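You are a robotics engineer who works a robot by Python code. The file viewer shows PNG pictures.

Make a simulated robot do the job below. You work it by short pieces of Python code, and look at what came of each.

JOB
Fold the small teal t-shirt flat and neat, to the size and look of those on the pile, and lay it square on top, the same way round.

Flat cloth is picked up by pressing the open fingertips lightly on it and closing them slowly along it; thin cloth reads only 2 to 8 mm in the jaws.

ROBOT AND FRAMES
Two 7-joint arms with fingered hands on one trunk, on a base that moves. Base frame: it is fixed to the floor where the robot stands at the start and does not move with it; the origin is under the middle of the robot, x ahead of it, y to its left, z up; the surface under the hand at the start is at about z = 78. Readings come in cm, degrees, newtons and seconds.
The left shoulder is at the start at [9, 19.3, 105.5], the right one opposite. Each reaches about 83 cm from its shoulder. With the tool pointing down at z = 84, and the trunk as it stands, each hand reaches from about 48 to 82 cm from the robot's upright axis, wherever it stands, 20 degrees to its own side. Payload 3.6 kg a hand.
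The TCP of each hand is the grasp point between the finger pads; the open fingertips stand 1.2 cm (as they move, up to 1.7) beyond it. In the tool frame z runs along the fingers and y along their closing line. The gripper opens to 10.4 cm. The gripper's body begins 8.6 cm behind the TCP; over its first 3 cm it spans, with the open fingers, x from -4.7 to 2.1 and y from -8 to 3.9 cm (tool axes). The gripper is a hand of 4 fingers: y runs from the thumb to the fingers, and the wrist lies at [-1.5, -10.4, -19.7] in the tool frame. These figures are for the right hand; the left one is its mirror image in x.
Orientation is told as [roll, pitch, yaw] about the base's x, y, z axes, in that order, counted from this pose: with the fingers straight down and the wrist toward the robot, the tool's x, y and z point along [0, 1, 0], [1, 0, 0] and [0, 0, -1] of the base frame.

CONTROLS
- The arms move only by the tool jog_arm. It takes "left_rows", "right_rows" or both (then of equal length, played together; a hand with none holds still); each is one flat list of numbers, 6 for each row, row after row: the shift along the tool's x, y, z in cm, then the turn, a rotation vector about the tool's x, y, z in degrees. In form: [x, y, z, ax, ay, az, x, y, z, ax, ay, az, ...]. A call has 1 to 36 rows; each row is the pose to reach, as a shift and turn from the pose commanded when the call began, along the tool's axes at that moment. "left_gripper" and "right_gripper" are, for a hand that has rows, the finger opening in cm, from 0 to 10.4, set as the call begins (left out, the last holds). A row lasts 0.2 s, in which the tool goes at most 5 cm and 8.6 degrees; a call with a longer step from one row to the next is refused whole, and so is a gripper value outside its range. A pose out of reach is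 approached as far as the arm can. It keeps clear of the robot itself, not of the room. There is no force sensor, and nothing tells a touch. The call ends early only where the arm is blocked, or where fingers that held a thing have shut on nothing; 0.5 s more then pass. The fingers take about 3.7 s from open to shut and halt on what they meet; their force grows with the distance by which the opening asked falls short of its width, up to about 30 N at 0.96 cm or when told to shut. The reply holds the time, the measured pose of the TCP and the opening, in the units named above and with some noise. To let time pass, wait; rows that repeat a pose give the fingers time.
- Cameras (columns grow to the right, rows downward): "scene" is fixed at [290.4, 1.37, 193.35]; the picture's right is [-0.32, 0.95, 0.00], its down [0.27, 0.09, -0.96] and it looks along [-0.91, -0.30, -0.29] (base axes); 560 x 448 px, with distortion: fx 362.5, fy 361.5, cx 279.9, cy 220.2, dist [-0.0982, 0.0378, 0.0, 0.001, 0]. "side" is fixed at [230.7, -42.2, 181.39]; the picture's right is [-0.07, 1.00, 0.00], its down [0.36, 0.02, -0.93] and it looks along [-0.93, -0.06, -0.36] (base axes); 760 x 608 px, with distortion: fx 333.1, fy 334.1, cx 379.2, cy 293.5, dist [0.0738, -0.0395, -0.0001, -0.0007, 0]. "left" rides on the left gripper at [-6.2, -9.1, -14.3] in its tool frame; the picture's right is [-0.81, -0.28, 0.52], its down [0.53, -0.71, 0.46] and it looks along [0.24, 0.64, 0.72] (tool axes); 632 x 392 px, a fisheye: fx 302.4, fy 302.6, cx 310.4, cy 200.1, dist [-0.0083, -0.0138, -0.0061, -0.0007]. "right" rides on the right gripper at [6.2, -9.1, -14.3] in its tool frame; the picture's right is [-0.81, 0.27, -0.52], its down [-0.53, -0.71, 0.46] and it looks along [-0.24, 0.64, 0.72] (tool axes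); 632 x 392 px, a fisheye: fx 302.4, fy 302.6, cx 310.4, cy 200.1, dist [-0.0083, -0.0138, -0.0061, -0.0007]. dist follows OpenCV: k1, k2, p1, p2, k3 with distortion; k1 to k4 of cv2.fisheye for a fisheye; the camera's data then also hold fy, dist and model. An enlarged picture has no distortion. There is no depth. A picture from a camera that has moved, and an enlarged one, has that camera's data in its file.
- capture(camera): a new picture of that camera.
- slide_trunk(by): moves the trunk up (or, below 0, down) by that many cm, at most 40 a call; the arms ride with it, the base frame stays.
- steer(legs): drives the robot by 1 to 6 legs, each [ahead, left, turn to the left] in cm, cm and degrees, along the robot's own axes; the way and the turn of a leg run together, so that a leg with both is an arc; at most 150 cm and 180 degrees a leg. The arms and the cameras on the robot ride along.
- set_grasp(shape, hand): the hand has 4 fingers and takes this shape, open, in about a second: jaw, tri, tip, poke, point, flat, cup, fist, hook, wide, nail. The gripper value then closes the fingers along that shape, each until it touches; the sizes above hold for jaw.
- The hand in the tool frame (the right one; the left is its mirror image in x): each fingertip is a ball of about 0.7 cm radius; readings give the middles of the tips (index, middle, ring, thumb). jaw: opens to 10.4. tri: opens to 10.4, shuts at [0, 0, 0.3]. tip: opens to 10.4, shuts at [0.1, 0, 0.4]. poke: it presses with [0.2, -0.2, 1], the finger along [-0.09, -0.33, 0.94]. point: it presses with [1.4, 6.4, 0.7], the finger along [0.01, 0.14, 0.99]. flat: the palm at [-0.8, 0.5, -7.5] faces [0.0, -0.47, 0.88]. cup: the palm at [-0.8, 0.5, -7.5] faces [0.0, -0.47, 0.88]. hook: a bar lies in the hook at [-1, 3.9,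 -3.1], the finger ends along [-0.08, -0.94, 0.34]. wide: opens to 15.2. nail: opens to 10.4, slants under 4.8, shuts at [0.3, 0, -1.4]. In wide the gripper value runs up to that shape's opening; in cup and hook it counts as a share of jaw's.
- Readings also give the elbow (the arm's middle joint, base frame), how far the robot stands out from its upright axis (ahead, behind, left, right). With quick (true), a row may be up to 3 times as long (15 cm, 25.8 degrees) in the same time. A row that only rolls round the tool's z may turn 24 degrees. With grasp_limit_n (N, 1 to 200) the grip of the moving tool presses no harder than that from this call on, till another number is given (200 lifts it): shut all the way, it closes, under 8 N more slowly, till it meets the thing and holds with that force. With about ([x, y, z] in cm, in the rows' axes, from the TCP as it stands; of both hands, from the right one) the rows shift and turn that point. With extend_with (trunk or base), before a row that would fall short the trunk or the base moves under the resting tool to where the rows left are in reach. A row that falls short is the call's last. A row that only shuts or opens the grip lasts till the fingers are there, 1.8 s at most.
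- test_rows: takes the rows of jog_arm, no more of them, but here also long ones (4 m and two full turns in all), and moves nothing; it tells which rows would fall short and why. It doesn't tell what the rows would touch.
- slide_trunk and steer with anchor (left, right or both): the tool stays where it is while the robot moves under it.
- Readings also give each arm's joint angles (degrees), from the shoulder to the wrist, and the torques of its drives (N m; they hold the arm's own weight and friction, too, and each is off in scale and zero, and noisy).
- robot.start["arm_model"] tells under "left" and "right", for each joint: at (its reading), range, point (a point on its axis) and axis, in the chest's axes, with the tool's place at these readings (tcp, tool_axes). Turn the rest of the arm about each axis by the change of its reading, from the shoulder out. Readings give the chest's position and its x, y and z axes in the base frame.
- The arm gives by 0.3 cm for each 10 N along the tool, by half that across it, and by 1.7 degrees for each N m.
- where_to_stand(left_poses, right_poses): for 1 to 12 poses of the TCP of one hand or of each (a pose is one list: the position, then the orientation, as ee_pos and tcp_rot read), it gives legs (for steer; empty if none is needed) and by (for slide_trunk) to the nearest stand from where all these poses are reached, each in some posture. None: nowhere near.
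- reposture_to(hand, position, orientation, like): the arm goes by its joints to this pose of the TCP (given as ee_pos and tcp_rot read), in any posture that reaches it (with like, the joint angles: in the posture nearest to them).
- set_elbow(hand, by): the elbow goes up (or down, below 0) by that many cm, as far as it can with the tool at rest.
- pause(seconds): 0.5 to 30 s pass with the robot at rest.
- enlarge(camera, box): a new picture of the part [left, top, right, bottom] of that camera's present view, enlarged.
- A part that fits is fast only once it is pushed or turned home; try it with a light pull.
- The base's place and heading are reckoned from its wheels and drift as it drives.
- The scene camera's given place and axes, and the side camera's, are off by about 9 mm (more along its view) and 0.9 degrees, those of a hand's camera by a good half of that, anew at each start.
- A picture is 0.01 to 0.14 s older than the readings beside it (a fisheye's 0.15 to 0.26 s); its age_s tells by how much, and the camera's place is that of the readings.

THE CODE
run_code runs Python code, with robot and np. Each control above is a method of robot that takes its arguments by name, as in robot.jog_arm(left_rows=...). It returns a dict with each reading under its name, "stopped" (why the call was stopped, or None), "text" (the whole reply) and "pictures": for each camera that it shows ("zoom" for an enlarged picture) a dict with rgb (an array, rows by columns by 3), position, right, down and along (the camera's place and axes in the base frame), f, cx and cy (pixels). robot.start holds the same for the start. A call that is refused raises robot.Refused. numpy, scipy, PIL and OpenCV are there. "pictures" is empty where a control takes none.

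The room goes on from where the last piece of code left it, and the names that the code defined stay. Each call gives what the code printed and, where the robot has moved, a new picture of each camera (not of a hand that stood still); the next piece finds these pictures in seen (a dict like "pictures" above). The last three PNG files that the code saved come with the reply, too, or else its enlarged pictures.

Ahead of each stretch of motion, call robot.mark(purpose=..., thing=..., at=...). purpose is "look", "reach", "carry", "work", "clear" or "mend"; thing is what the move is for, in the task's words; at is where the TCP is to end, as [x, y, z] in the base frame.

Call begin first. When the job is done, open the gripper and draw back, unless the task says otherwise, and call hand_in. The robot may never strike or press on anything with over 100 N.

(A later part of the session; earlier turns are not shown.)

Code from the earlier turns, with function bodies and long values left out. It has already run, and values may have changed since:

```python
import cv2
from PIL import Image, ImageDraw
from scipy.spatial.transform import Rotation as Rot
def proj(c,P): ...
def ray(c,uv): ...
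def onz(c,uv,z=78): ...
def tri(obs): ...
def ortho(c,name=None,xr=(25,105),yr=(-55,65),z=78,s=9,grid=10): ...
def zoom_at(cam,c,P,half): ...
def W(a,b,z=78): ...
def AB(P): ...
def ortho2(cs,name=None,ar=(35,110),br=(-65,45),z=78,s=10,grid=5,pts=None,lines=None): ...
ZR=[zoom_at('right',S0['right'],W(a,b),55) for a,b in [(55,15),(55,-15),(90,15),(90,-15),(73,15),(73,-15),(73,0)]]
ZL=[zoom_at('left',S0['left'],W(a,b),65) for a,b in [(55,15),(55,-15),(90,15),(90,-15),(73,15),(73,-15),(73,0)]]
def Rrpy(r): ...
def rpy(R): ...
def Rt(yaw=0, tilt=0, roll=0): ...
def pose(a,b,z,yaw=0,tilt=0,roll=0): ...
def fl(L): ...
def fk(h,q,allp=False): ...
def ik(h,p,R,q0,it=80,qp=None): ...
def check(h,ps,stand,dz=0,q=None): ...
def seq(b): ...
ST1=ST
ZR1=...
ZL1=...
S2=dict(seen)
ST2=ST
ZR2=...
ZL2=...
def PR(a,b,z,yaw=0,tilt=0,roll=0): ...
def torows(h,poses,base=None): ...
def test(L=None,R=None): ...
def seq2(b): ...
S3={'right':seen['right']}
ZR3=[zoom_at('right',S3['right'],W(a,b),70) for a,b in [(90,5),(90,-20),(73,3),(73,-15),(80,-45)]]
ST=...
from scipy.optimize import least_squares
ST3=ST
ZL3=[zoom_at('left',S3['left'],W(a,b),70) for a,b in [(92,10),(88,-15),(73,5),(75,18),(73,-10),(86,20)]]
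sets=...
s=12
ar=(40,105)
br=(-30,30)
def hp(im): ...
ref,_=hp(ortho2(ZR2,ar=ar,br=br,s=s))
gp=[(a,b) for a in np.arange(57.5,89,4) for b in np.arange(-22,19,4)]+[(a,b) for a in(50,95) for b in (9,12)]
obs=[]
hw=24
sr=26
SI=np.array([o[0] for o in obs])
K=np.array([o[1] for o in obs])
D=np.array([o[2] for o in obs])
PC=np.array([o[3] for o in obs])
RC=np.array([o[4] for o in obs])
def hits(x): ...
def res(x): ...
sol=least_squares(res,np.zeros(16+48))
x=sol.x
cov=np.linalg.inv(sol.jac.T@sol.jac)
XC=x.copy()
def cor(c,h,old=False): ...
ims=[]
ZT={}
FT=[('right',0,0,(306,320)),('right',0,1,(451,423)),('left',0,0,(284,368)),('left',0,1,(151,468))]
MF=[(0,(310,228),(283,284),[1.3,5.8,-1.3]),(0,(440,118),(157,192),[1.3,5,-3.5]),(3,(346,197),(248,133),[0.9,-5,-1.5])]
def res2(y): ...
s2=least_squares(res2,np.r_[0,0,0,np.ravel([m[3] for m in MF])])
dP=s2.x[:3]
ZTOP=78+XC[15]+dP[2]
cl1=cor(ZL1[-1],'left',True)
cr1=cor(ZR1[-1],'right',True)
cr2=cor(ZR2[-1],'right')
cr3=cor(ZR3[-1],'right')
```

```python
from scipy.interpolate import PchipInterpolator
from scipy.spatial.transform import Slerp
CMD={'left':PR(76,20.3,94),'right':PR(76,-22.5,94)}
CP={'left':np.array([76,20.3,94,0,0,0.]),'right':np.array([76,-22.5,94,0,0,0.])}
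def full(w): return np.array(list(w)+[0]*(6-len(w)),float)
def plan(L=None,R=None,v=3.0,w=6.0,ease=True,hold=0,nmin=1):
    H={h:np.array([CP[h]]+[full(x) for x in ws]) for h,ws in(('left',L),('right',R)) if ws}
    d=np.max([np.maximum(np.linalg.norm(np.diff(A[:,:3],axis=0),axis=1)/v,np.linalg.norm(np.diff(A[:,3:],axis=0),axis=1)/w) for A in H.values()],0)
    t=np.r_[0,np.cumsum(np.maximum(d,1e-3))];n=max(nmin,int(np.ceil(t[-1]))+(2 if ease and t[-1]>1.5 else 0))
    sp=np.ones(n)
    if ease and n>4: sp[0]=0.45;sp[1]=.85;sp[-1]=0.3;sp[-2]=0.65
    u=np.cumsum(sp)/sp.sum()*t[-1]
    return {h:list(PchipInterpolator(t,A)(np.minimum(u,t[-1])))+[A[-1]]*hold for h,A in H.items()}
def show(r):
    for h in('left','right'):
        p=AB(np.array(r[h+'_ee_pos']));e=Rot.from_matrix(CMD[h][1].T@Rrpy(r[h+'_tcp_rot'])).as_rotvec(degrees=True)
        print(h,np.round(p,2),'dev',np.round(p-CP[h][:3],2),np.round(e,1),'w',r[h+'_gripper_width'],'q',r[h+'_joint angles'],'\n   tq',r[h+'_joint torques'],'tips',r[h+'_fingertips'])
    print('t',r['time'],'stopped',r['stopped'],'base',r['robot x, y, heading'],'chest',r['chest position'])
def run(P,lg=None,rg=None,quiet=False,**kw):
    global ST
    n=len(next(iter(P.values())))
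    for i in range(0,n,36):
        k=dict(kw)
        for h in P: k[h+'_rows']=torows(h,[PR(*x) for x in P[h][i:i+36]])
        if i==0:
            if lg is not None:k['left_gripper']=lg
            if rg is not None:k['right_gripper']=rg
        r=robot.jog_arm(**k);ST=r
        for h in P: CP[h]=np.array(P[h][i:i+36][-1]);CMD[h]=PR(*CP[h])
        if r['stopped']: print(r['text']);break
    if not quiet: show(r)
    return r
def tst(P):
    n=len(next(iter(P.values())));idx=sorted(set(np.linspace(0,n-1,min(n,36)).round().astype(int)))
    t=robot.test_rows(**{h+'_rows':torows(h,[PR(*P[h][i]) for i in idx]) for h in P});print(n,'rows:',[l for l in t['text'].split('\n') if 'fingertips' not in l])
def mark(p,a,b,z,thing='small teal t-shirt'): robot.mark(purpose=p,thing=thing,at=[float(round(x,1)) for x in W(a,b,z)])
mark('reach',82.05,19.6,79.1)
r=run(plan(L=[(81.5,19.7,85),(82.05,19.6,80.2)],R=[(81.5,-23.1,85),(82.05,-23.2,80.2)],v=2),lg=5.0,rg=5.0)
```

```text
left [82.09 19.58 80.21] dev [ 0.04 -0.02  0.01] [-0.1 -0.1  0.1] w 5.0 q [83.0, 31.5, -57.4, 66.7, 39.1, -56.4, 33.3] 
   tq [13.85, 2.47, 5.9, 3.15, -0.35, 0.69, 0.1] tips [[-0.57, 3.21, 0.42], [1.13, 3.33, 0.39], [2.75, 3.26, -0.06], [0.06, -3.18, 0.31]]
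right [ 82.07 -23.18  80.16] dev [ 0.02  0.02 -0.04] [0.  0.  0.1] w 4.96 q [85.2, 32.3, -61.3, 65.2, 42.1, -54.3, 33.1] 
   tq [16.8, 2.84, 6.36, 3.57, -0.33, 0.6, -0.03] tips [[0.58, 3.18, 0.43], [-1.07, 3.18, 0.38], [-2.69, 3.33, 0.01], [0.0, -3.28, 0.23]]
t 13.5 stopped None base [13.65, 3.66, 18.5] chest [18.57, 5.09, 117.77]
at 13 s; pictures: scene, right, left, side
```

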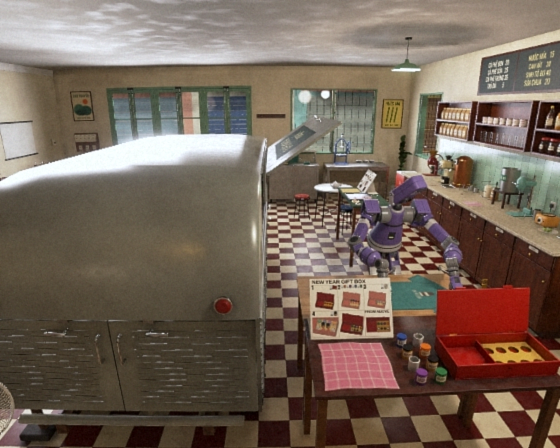

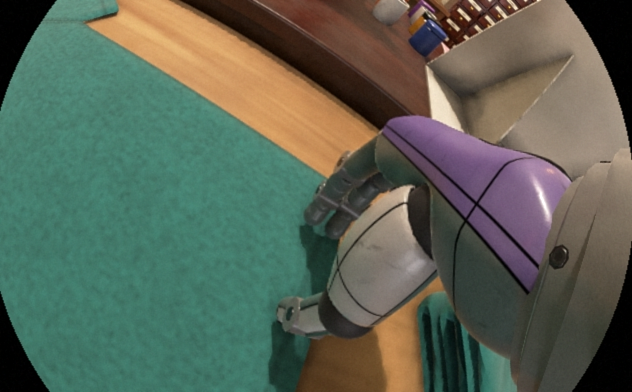

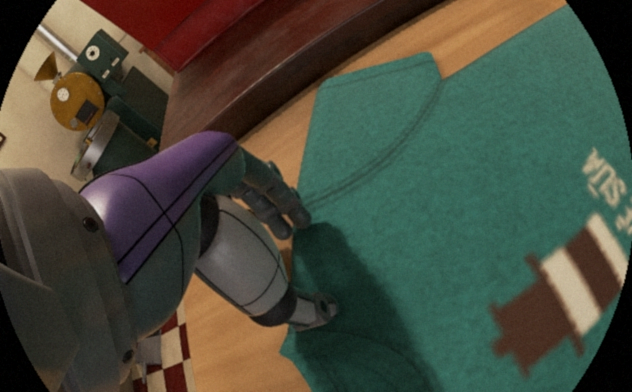

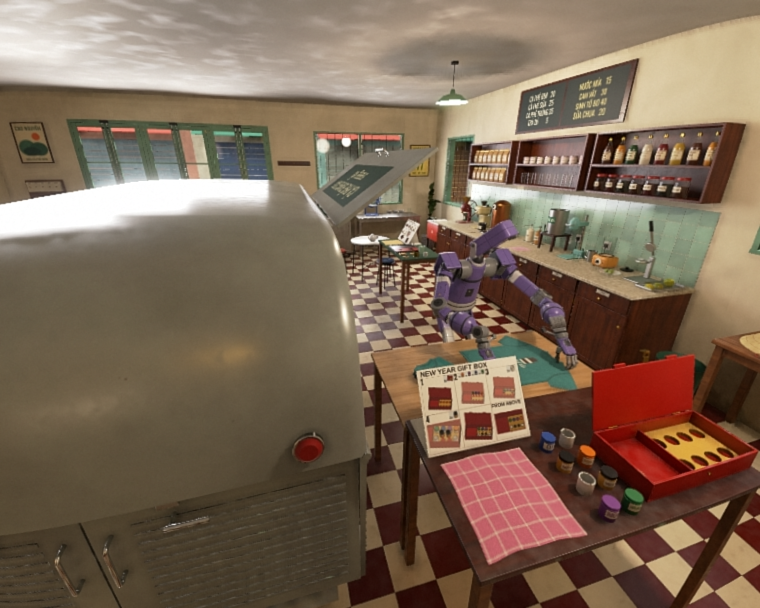

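```python
mark('reach',82.05,19.6,79.1)
r=run(plan(L=[(82.05,19.6,79.1)],R=[(82.05,-23.2,79.1)],v=0.5,ease=False))
def tipzoom(name='tips.png',half=80,hs=('left','right')):
    ims=[]
    for h in hs:
        c=robot.capture(camera=h)['pictures'][h];ims.append(zoom_at(h,c,np.array(ST[h+'_ee_pos'])+Rrpy(ST[h+'_tcp_rot'])@[0,-0.5,0.5],half)['rgb'])
    Image.fromarray(np.hstack(ims)).save(name)
tipzoom()
```

```text
left [82.12 19.61 79.33] dev [0.07 0.01 0.23] [-0.2 -0.1  0.1] w 5.0 q [83.4, 31.4, -59.4, 65.3, 39.6, -54.4, 34.0] 
   tq [12.24, 2.28, 4.65, 2.3, -0.13, 0.19, 0.04] tips [[-0.57, 3.21, 0.42], [1.13, 3.14, 0.42], [2.75, 3.26, -0.06], [-0.02, -3.28, 0.3]]
right [ 82.11 -23.13  79.32] dev [0.06 0.07 0.22] [-0.2 -0.   0. ] w 4.96 q [84.7, 31.6, -61.4, 63.9, 41.6, -53.0, 33.0] 
   tq [15.42, 1.99, 5.38, 2.82, -0.09, 0.22, -0.05] tips [[0.58, 3.18, 0.43], [-1.07, 3.18, 0.38], [-2.69, 3.33, 0.01], [0.0, -3.28, 0.23]]
t 14.6 stopped None base [13.65, 3.65, 18.5] chest [18.52, 5.06, 117.75]
at 15 s; pictures: scene, right, left, side, tips.png
```

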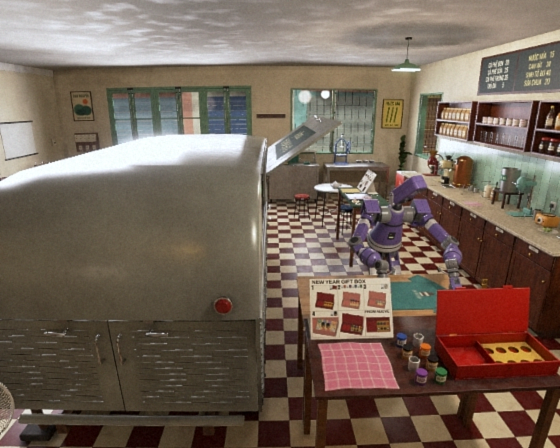

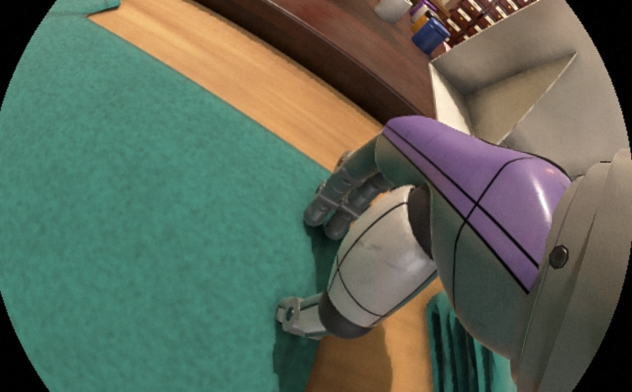

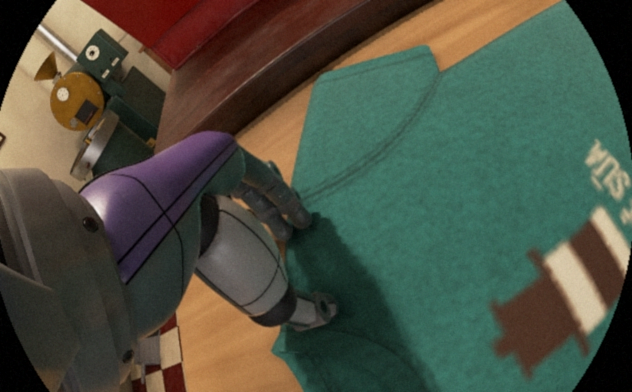

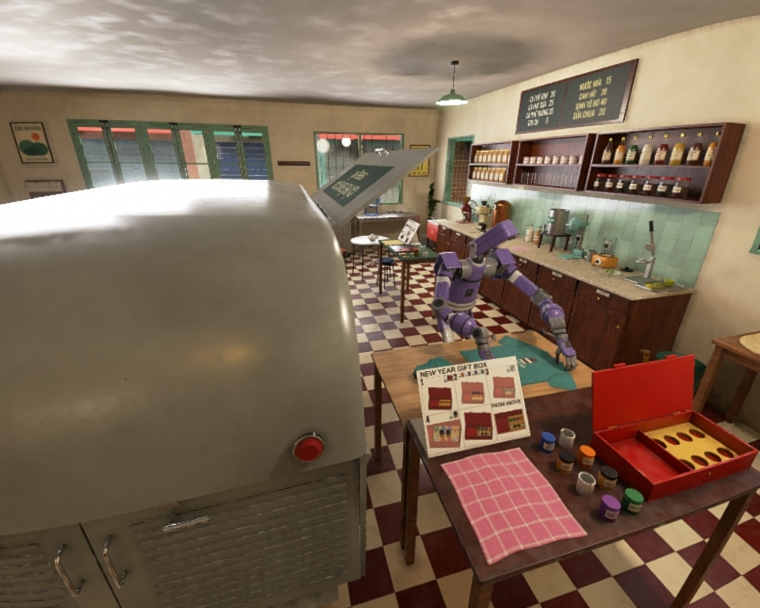

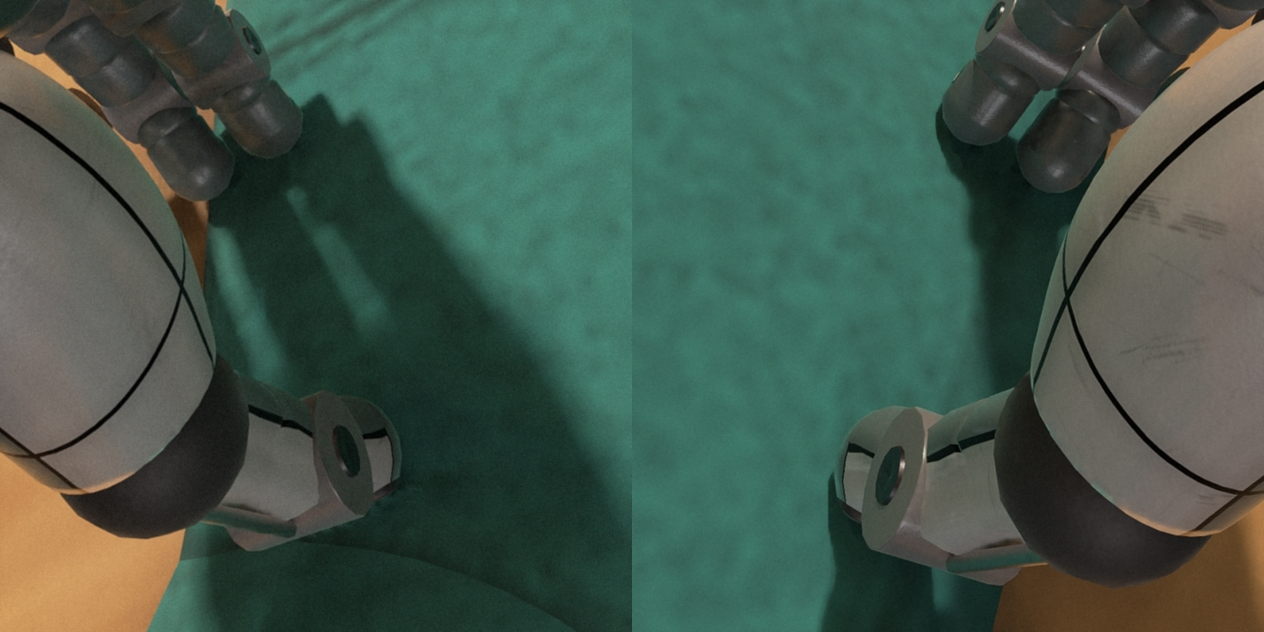

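```python
mark('work',82.05,19.6,79.0)
r=run(plan(L=[(82.05,19.6,78.95)],R=[(82.05,-23.2,78.95)],v=0.5,ease=False,hold=10),lg=0,rg=0)
tipzoom()
```

```text
left [82.05 19.63 79.35] dev [-0.    0.03  0.4 ] [-0.2 -0.1  0.1] w 0.0 q [83.3, 31.4, -59.4, 65.4, 39.5, -54.5, 34.1] 
   tq [10.9, 1.9, 4.33, 1.87, -0.07, 0.28, 0.06] tips [[-0.63, 0.24, 0.43], [0.83, 0.42, 0.45], [2.73, 0.03, 0.08], [0.04, -1.27, 0.27]]
right [ 82.14 -23.02  79.39] dev [0.09 0.18 0.44] [-0.2  0.1 -0. ] w 0.0 q [84.8, 31.5, -61.3, 63.7, 41.8, -52.9, 32.8] 
   tq [13.24, 3.74, 4.01, 1.6, -0.33, -0.08, -0.23] tips [[0.56, 0.19, 0.35], [-0.94, 0.18, 0.38], [-2.73, -0.06, 0.07], [0.05, -1.2, 0.38]]
t 17.3 stopped None base [13.65, 3.66, 18.5] chest [18.44, 5.07, 117.74]
at 17 s; pictures: scene, right, left, side, tips.png
```

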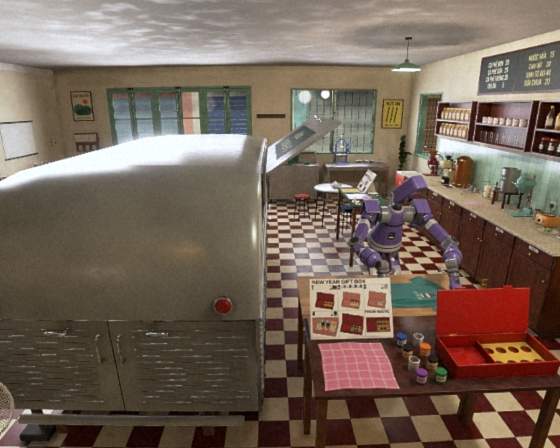

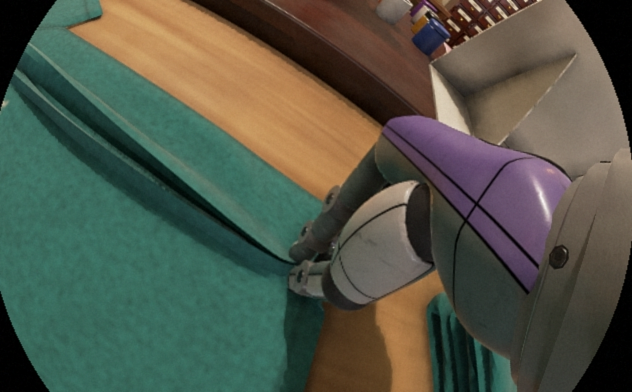

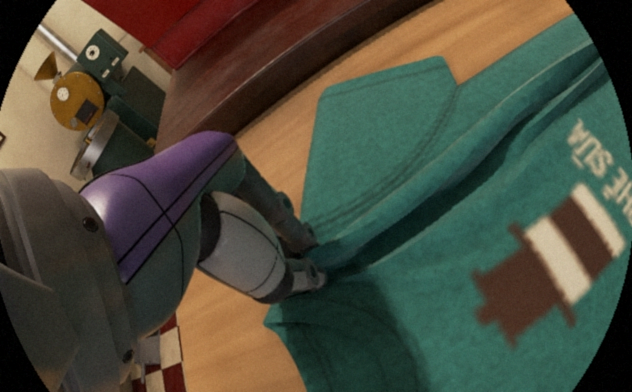

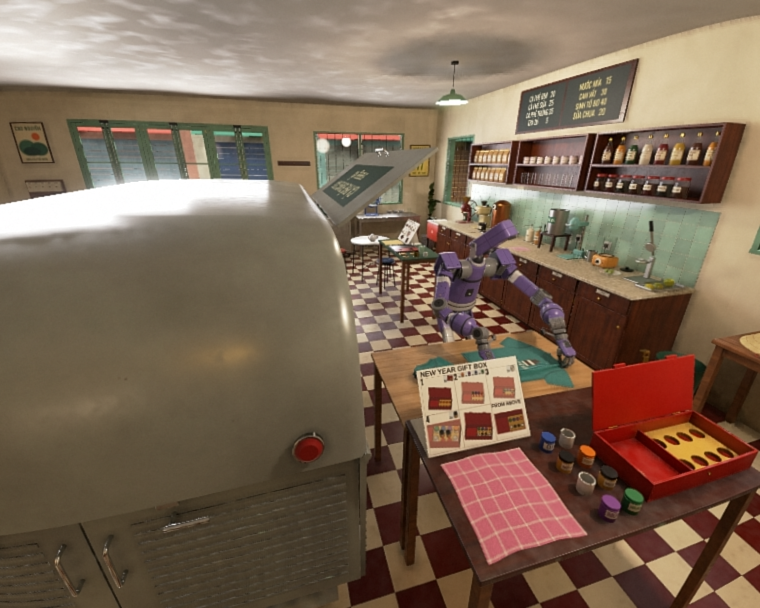

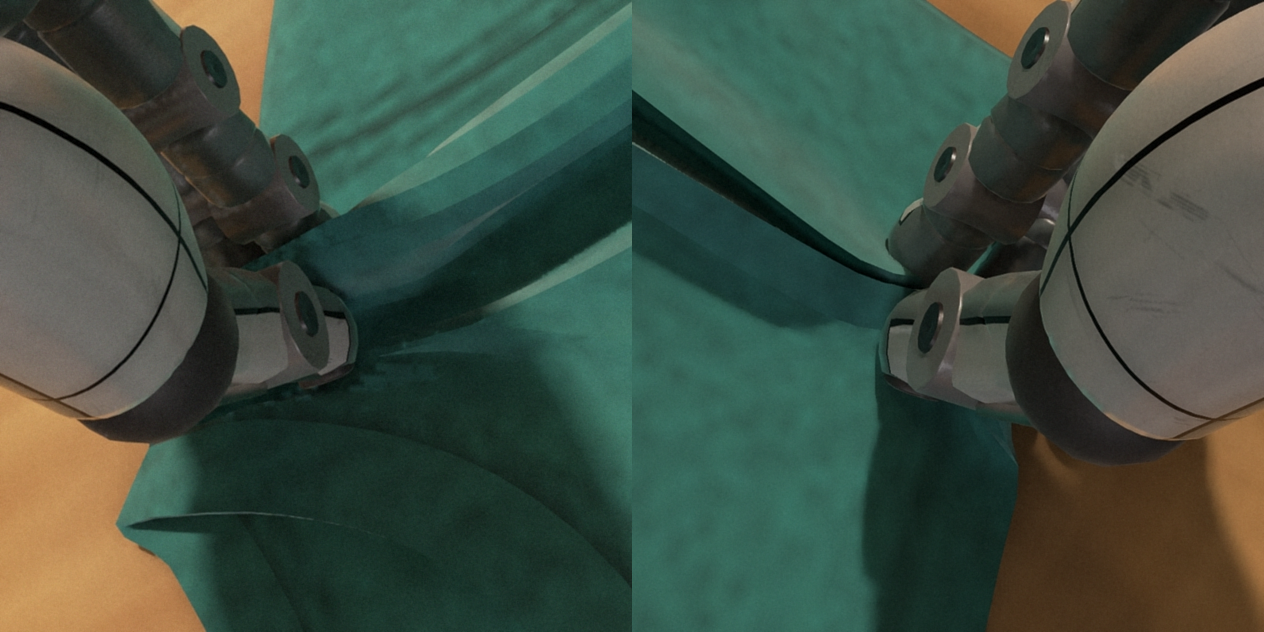

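```python
mark('work',84,19.8,91)
r=run(plan(L=[(82.2,19.7,83,0,3),(83,19.8,91,0,12)],R=[(82.2,-23.3,83,0,3),(83,-23.4,91,0,12)],v=1.5))
tipzoom(half=110)
def sidez(name='side.png',box=[410,280,600,410]):
    a=robot.enlarge(camera='side',box=box)['pictures']['zoom'];b=robot.enlarge(camera='scene',box=[340,225,480,335])['pictures']['zoom']
    A=a['rgb'];B=cv2.resize(b['rgb'],(int(b['rgb'].shape[1]*A.shape[0]/b['rgb'].shape[0]),A.shape[0]))
    Image.fromarray(np.hstack([A,B])).save(name);return a,b
sidez();
```

```text
left [83.06 19.79 91.04] dev [ 0.06 -0.01  0.04] [ 0.1 -0.1 -0. ] w 0.0 q [86.6, 39.4, -55.8, 84.1, 34.1, -60.1, 41.7] 
   tq [13.26, 2.87, 7.34, 2.08, -0.59, 0.71, 0.03] tips [[-0.72, 0.3, 0.39], [0.67, 0.41, 0.56], [2.73, 0.03, 0.08], [0.04, -1.27, 0.27]]
right [ 83.02 -23.41  91.01] dev [ 0.02 -0.01  0.01] [0.2 0.2 0. ] w 0.0 q [88.0, 40.1, -57.6, 82.8, 36.3, -58.3, 40.7] 
   tq [17.11, 3.43, 7.43, 2.62, -0.55, 0.39, -0.22] tips [[0.57, 0.29, 0.42], [-1.01, 0.37, 0.4], [-2.73, -0.06, 0.07], [0.08, -0.98, 0.36]]
t 20.1 stopped None base [13.65, 3.65, 18.5] chest [18.59, 5.09, 117.7]
at 20 s; pictures: scene, right, left, side, tips.png, side.png
```

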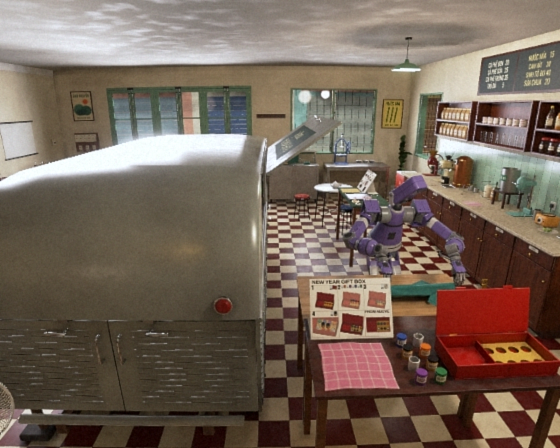

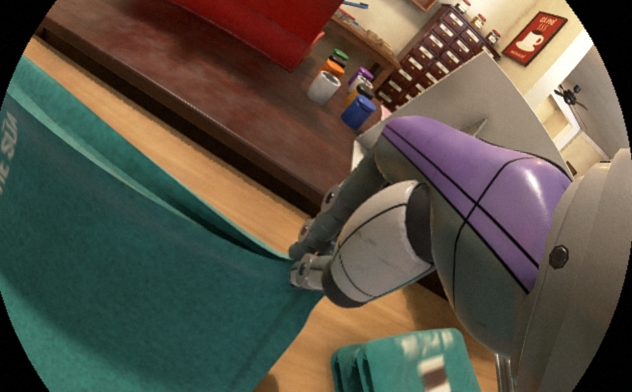

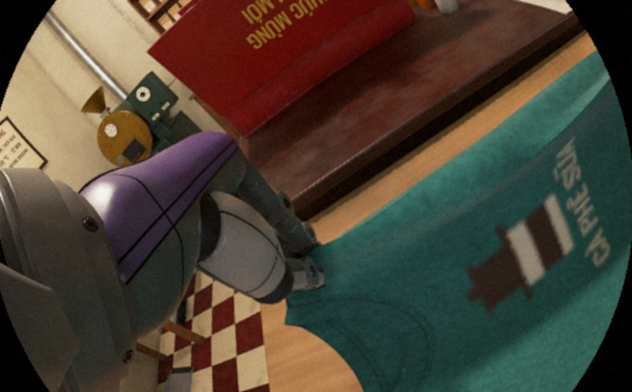

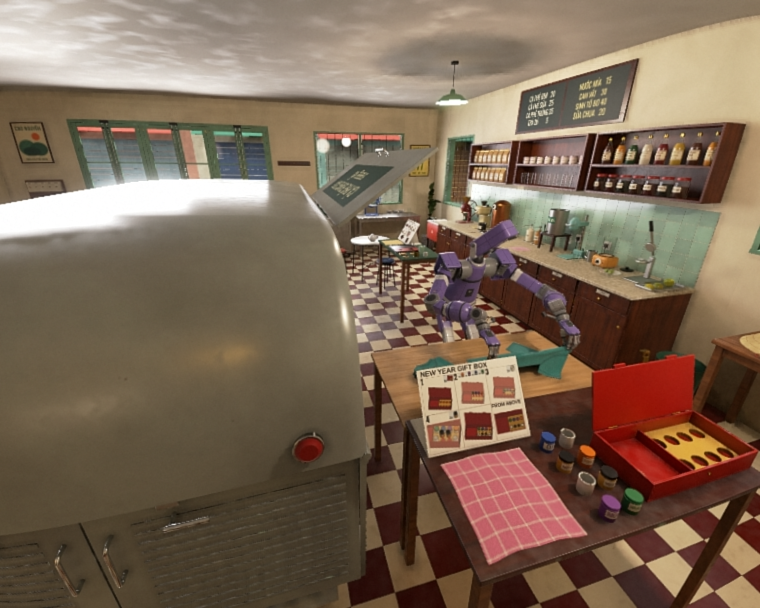

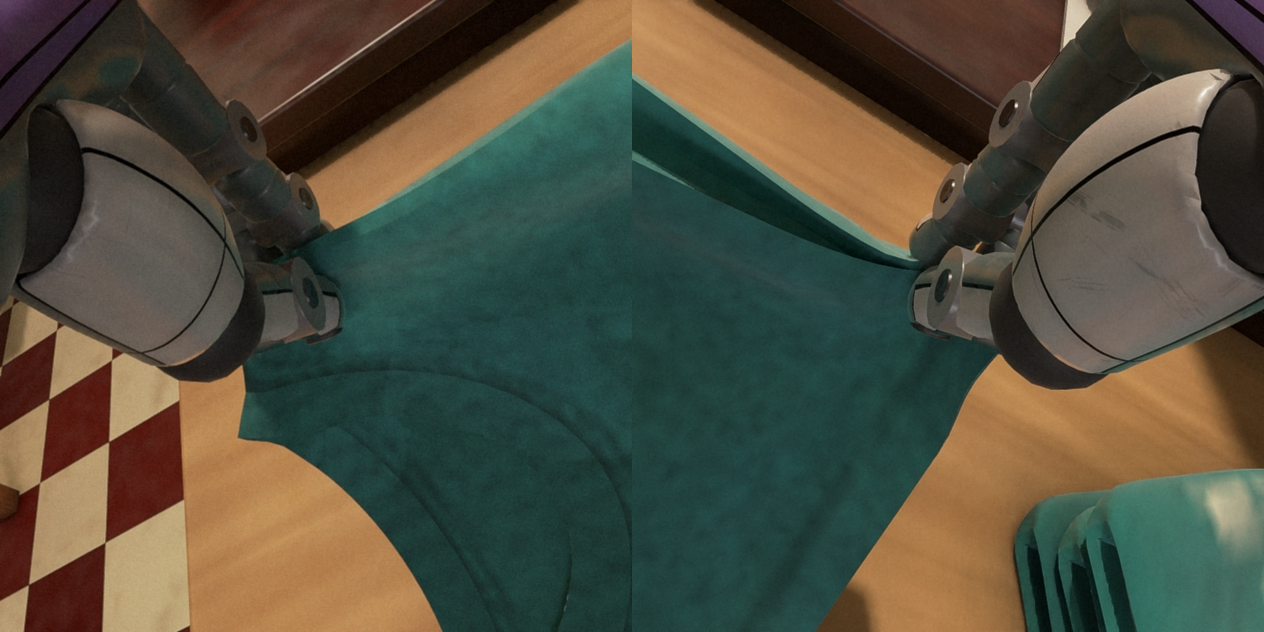

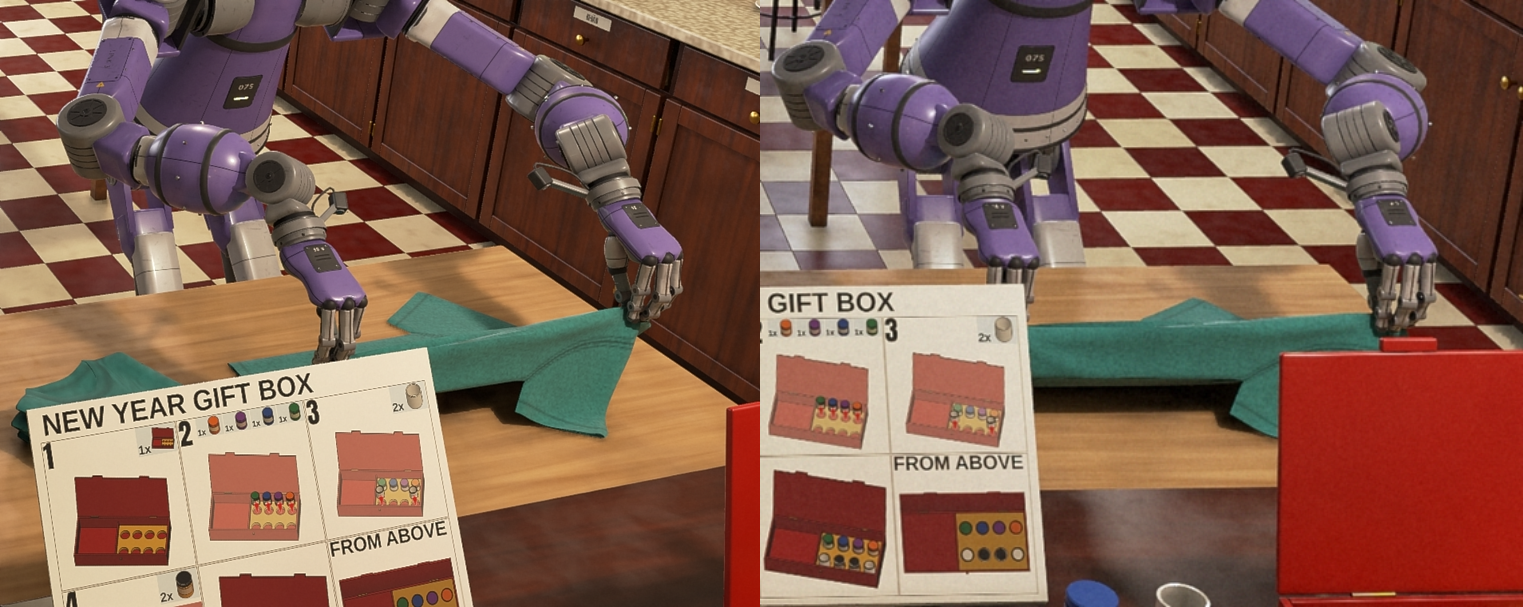

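```python
mark('work',93,19.9,117)
P=plan(L=[(87,19.9,105,0,22),(93,19.9,117,0,30)],R=[(87,-23.5,105,0,22),(93,-23.5,117,0,30)],v=2.0)
tst(P)
r=run(P)
sidez(box=[410,260,600,410]);
```

```text
16 rows: ['every row is in reach']
left [ 93.03  19.86 117.04] dev [ 0.03 -0.04  0.04] [ 0.3 -0.1 -0. ] w 0.0 q [112.4, 27.4, -49.5, 61.7, 36.8, -58.6, 26.6] 
   tq [15.45, 1.56, 5.68, 2.73, -0.67, 1.09, 0.07] tips [[-0.72, 0.3, 0.39], [0.73, 0.48, 0.51], [2.73, 0.03, 0.08], [-0.08, -1.09, 0.32]]
right [ 93.09 -23.43 116.97] dev [ 0.09  0.07 -0.03] [0.1 0.3 0.1] w 0.0 q [113.9, 28.2, -52.7, 60.0, 39.9, -56.1, 26.3] 
   tq [18.96, 1.91, 5.73, 2.73, -0.65, 0.81, -0.08] tips [[0.57, 0.29, 0.42], [-1.01, 0.37, 0.4], [-2.73, -0.06, 0.07], [0.06, -0.89, 0.34]]
t 24.0 stopped None base [13.65, 3.66, 18.5] chest [18.59, 5.09, 117.74]
at 24 s; pictures: scene, right, left, side, side.png
```

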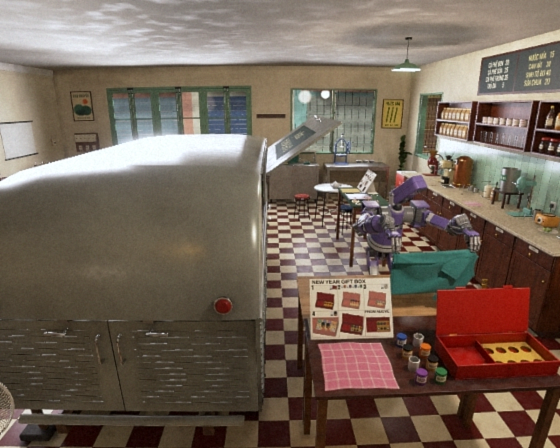

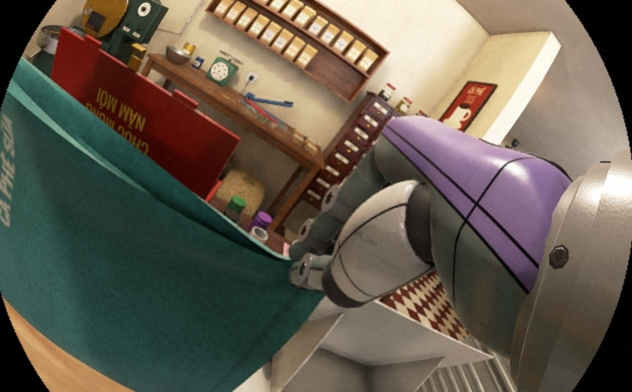

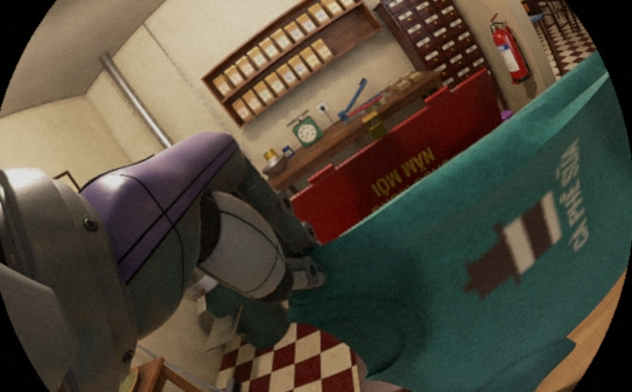

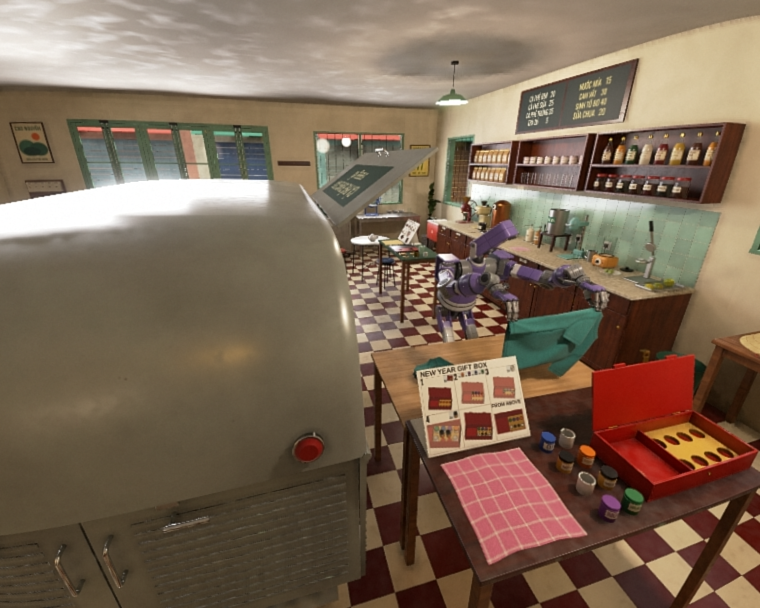

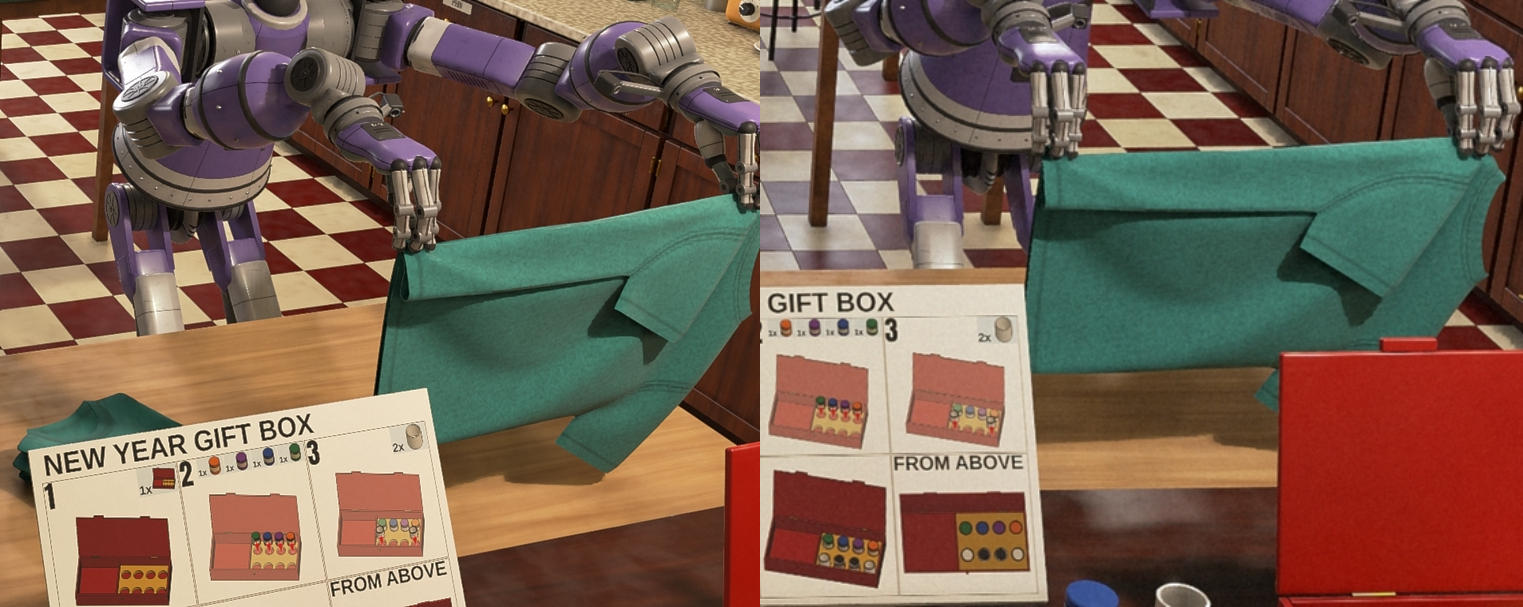

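```python
mark('work',52.5,19.9,80.5)
wp=[(88.5,114,30),(74,100,30),(61,87,30),(55.5,82,30),(52.5,80.5,30)]
P=plan(L=[(a,19.9,z,0,t) for a,z,t in wp],R=[(a,-23.5,z,0,t) for a,z,t in wp],v=2.0)
t=robot.test_rows(**{h+'_rows':torows(h,[PR(*x) for x in P[h]]) for h in P});print(len(P['left']),t['text'])
if 'every row is in reach' in t['text'] and 'fall short' not in t['text']:
    r=run(P); sidez(box=[410,280,600,410]);
```

```text
30 every row is in reach
left fingertips at the last pose, as now bent (base frame): [[44.0, 35.2, 80.3], [43.8, 36.6, 80.3], [42.5, 38.3, 80.4], [42.6, 35.4, 79.7]]
right fingertips at the last pose, as now bent (base frame): [[57.5, -4.7, 80.3], [58.0, -6.2, 80.3], [58.2, -8.0, 80.4], [56.7, -5.6, 79.8]]
left [52.5  19.84 80.54] dev [ 0.   -0.06  0.04] [ 0.1  0.  -0. ] w 0.0 q [29.5, 68.3, -61.4, 136.7, -42.6, -65.6, 98.3] 
   tq [3.11, 6.79, 4.26, 4.26, -0.82, -0.52, 0.03] tips [[-0.72, 0.3, 0.39], [0.73, 0.48, 0.51], [2.73, 0.03, 0.08], [-0.08, -1.09, 0.32]]
right [ 52.54 -23.5   80.48] dev [ 0.04  0.   -0.02] [-0.   0.  -0.2] w 0.0 q [32.1, 70.9, -63.8, 135.9, -42.7, -63.7, 101.1] 
   tq [4.77, 8.32, 4.56, 4.5, -0.64, -0.49, -0.22] tips [[0.57, 0.29, 0.42], [-1.01, 0.37, 0.4], [-2.73, -0.06, 0.07], [0.06, -0.89, 0.34]]
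t 31.0 stopped None base [13.65, 3.66, 18.5] chest [18.57, 5.08, 117.8]
at 31 s; pictures: scene, right, left, side, side.png
```

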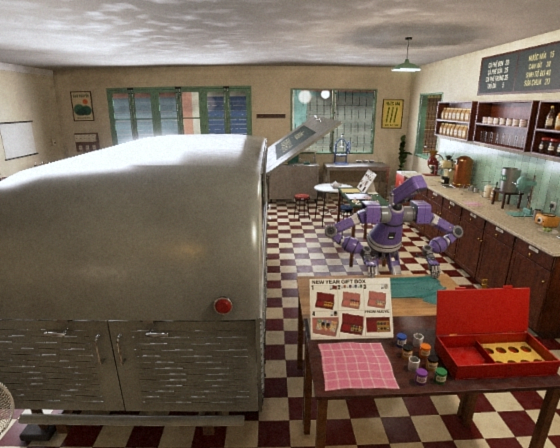

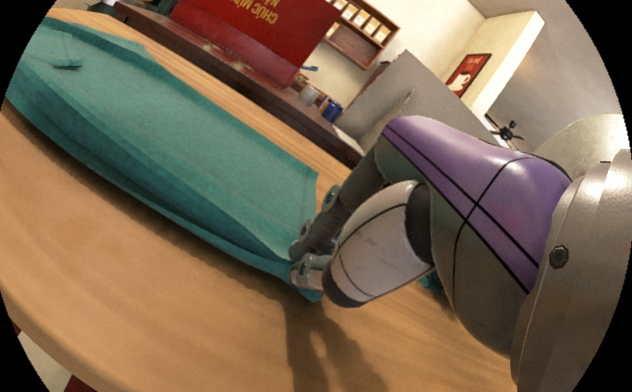

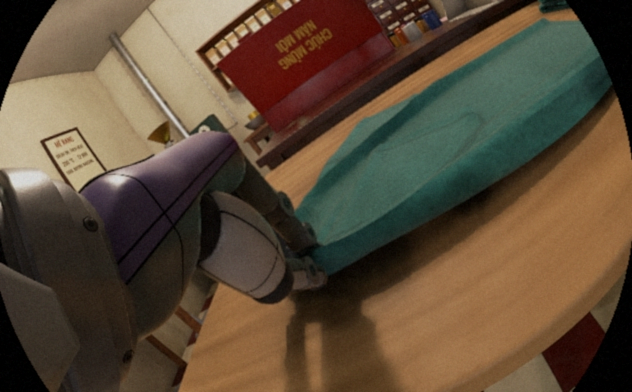

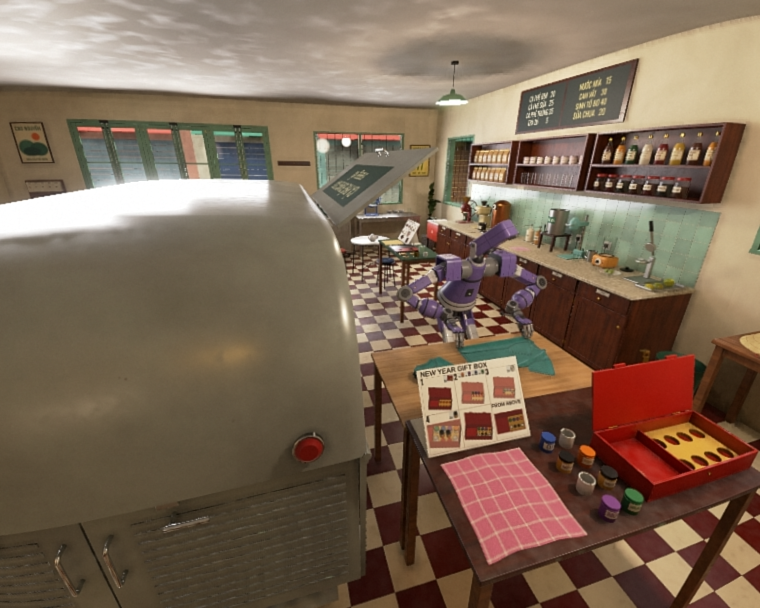

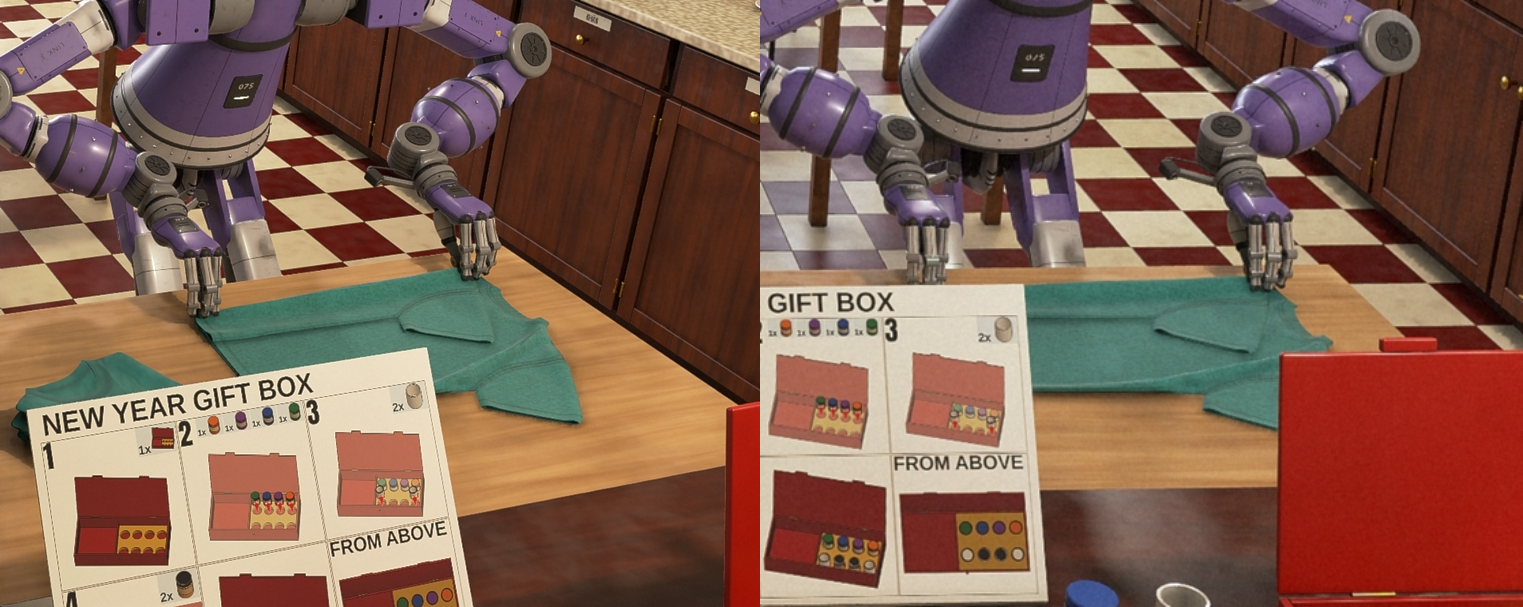

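```python
mark('clear',60,19.9,97)
P1=plan(L=[(52.2,19.9,80.9,0,30)],R=[(52.2,-23.5,80.9,0,30)],nmin=6,ease=False)
save=dict(CP);CP['left']=P1['left'][-1];CP['right']=P1['right'][-1]
wp=[(51.2,82.5,0,26),(52,86.5,0,12),(62,99,0,0)]
P2=plan(L=[(a,19.9-(a-51.2)*0.0,z,y,t) for a,z,y,t in wp],R=[(a,-23.5,z,y,t) for a,z,y,t in wp],v=2.5,w=5)
CP.update(save)
def cat(*Ps): return {h:sum([list(P[h]) for P in Ps],[]) for h in Ps[0]}
def chain(*specs):
    save=dict(CP);Ps=[]
    for sp in specs:
        P=plan(**sp);Ps.append(P)
        for h in P: CP[h]=np.array(P[h][-1])
    CP.update(save);return cat(*Ps)
def ok(P):
    n=len(next(iter(P.values())));idx=sorted(set(np.linspace(0,n-1,min(n,36)).round().astype(int)))
    t=robot.test_rows(**{h+'_rows':torows(h,[PR(*P[h][i]) for i in idx]) for h in P})['text']
    good='fall short' not in t and 'every row is in reach' in t
    print(n,'rows:',[l for l in t.split('\n') if 'fingertips' not in l]);return good
P=cat(P1,P2)
if ok(P):
    r=run(P,lg=4.0,rg=4.0); sidez(box=[410,280,600,410]);
def top(h,pts,name,z=78.3,half=70,**kw):
    c=robot.capture(camera=h)['pictures'][h]
    Z=[cor(x,h) for x in [c]+[zoom_at(h,c,W(a,b),half) for a,b in pts]]
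    ortho2(Z,name,z=z,**kw);return Z
TL=top('left',[(55,15),(80,15),(70,-15),(65,0),(80,0)],'o_l.png',ar=(42,100),br=(-35,35),s=15)
TR=top('right',[(55,-15),(80,-15),(70,15),(65,0),(80,0)],'o_r.png',ar=(42,100),br=(-35,35),s=15)
```

```text
19 rows: ['left hand would fall short: row 8, 9, 10, 11, 12, 13, 14, 15, 16, 17, 18, 19 (row 8: joint 4 at its end (1 is at the shoulder); short by 0.4 cm and 1.0 degrees; another posture of the arm reaches the last pose; with extend_with the robot looks for a place from which the rows are in reach)', 'right hand would fall short: row 9, 10, 11, 12, 13, 14, 15, 16, 17, 18, 19 (row 9: joint 4 at its end (1 is at the shoulder); short by 1.3 cm and 5.0 degrees; another posture of the arm reaches the last pose; with extend_with the robot looks for a place from which the rows are in reach)']
at 31 s; pictures: scene, side, o_l.png, o_r.png
```

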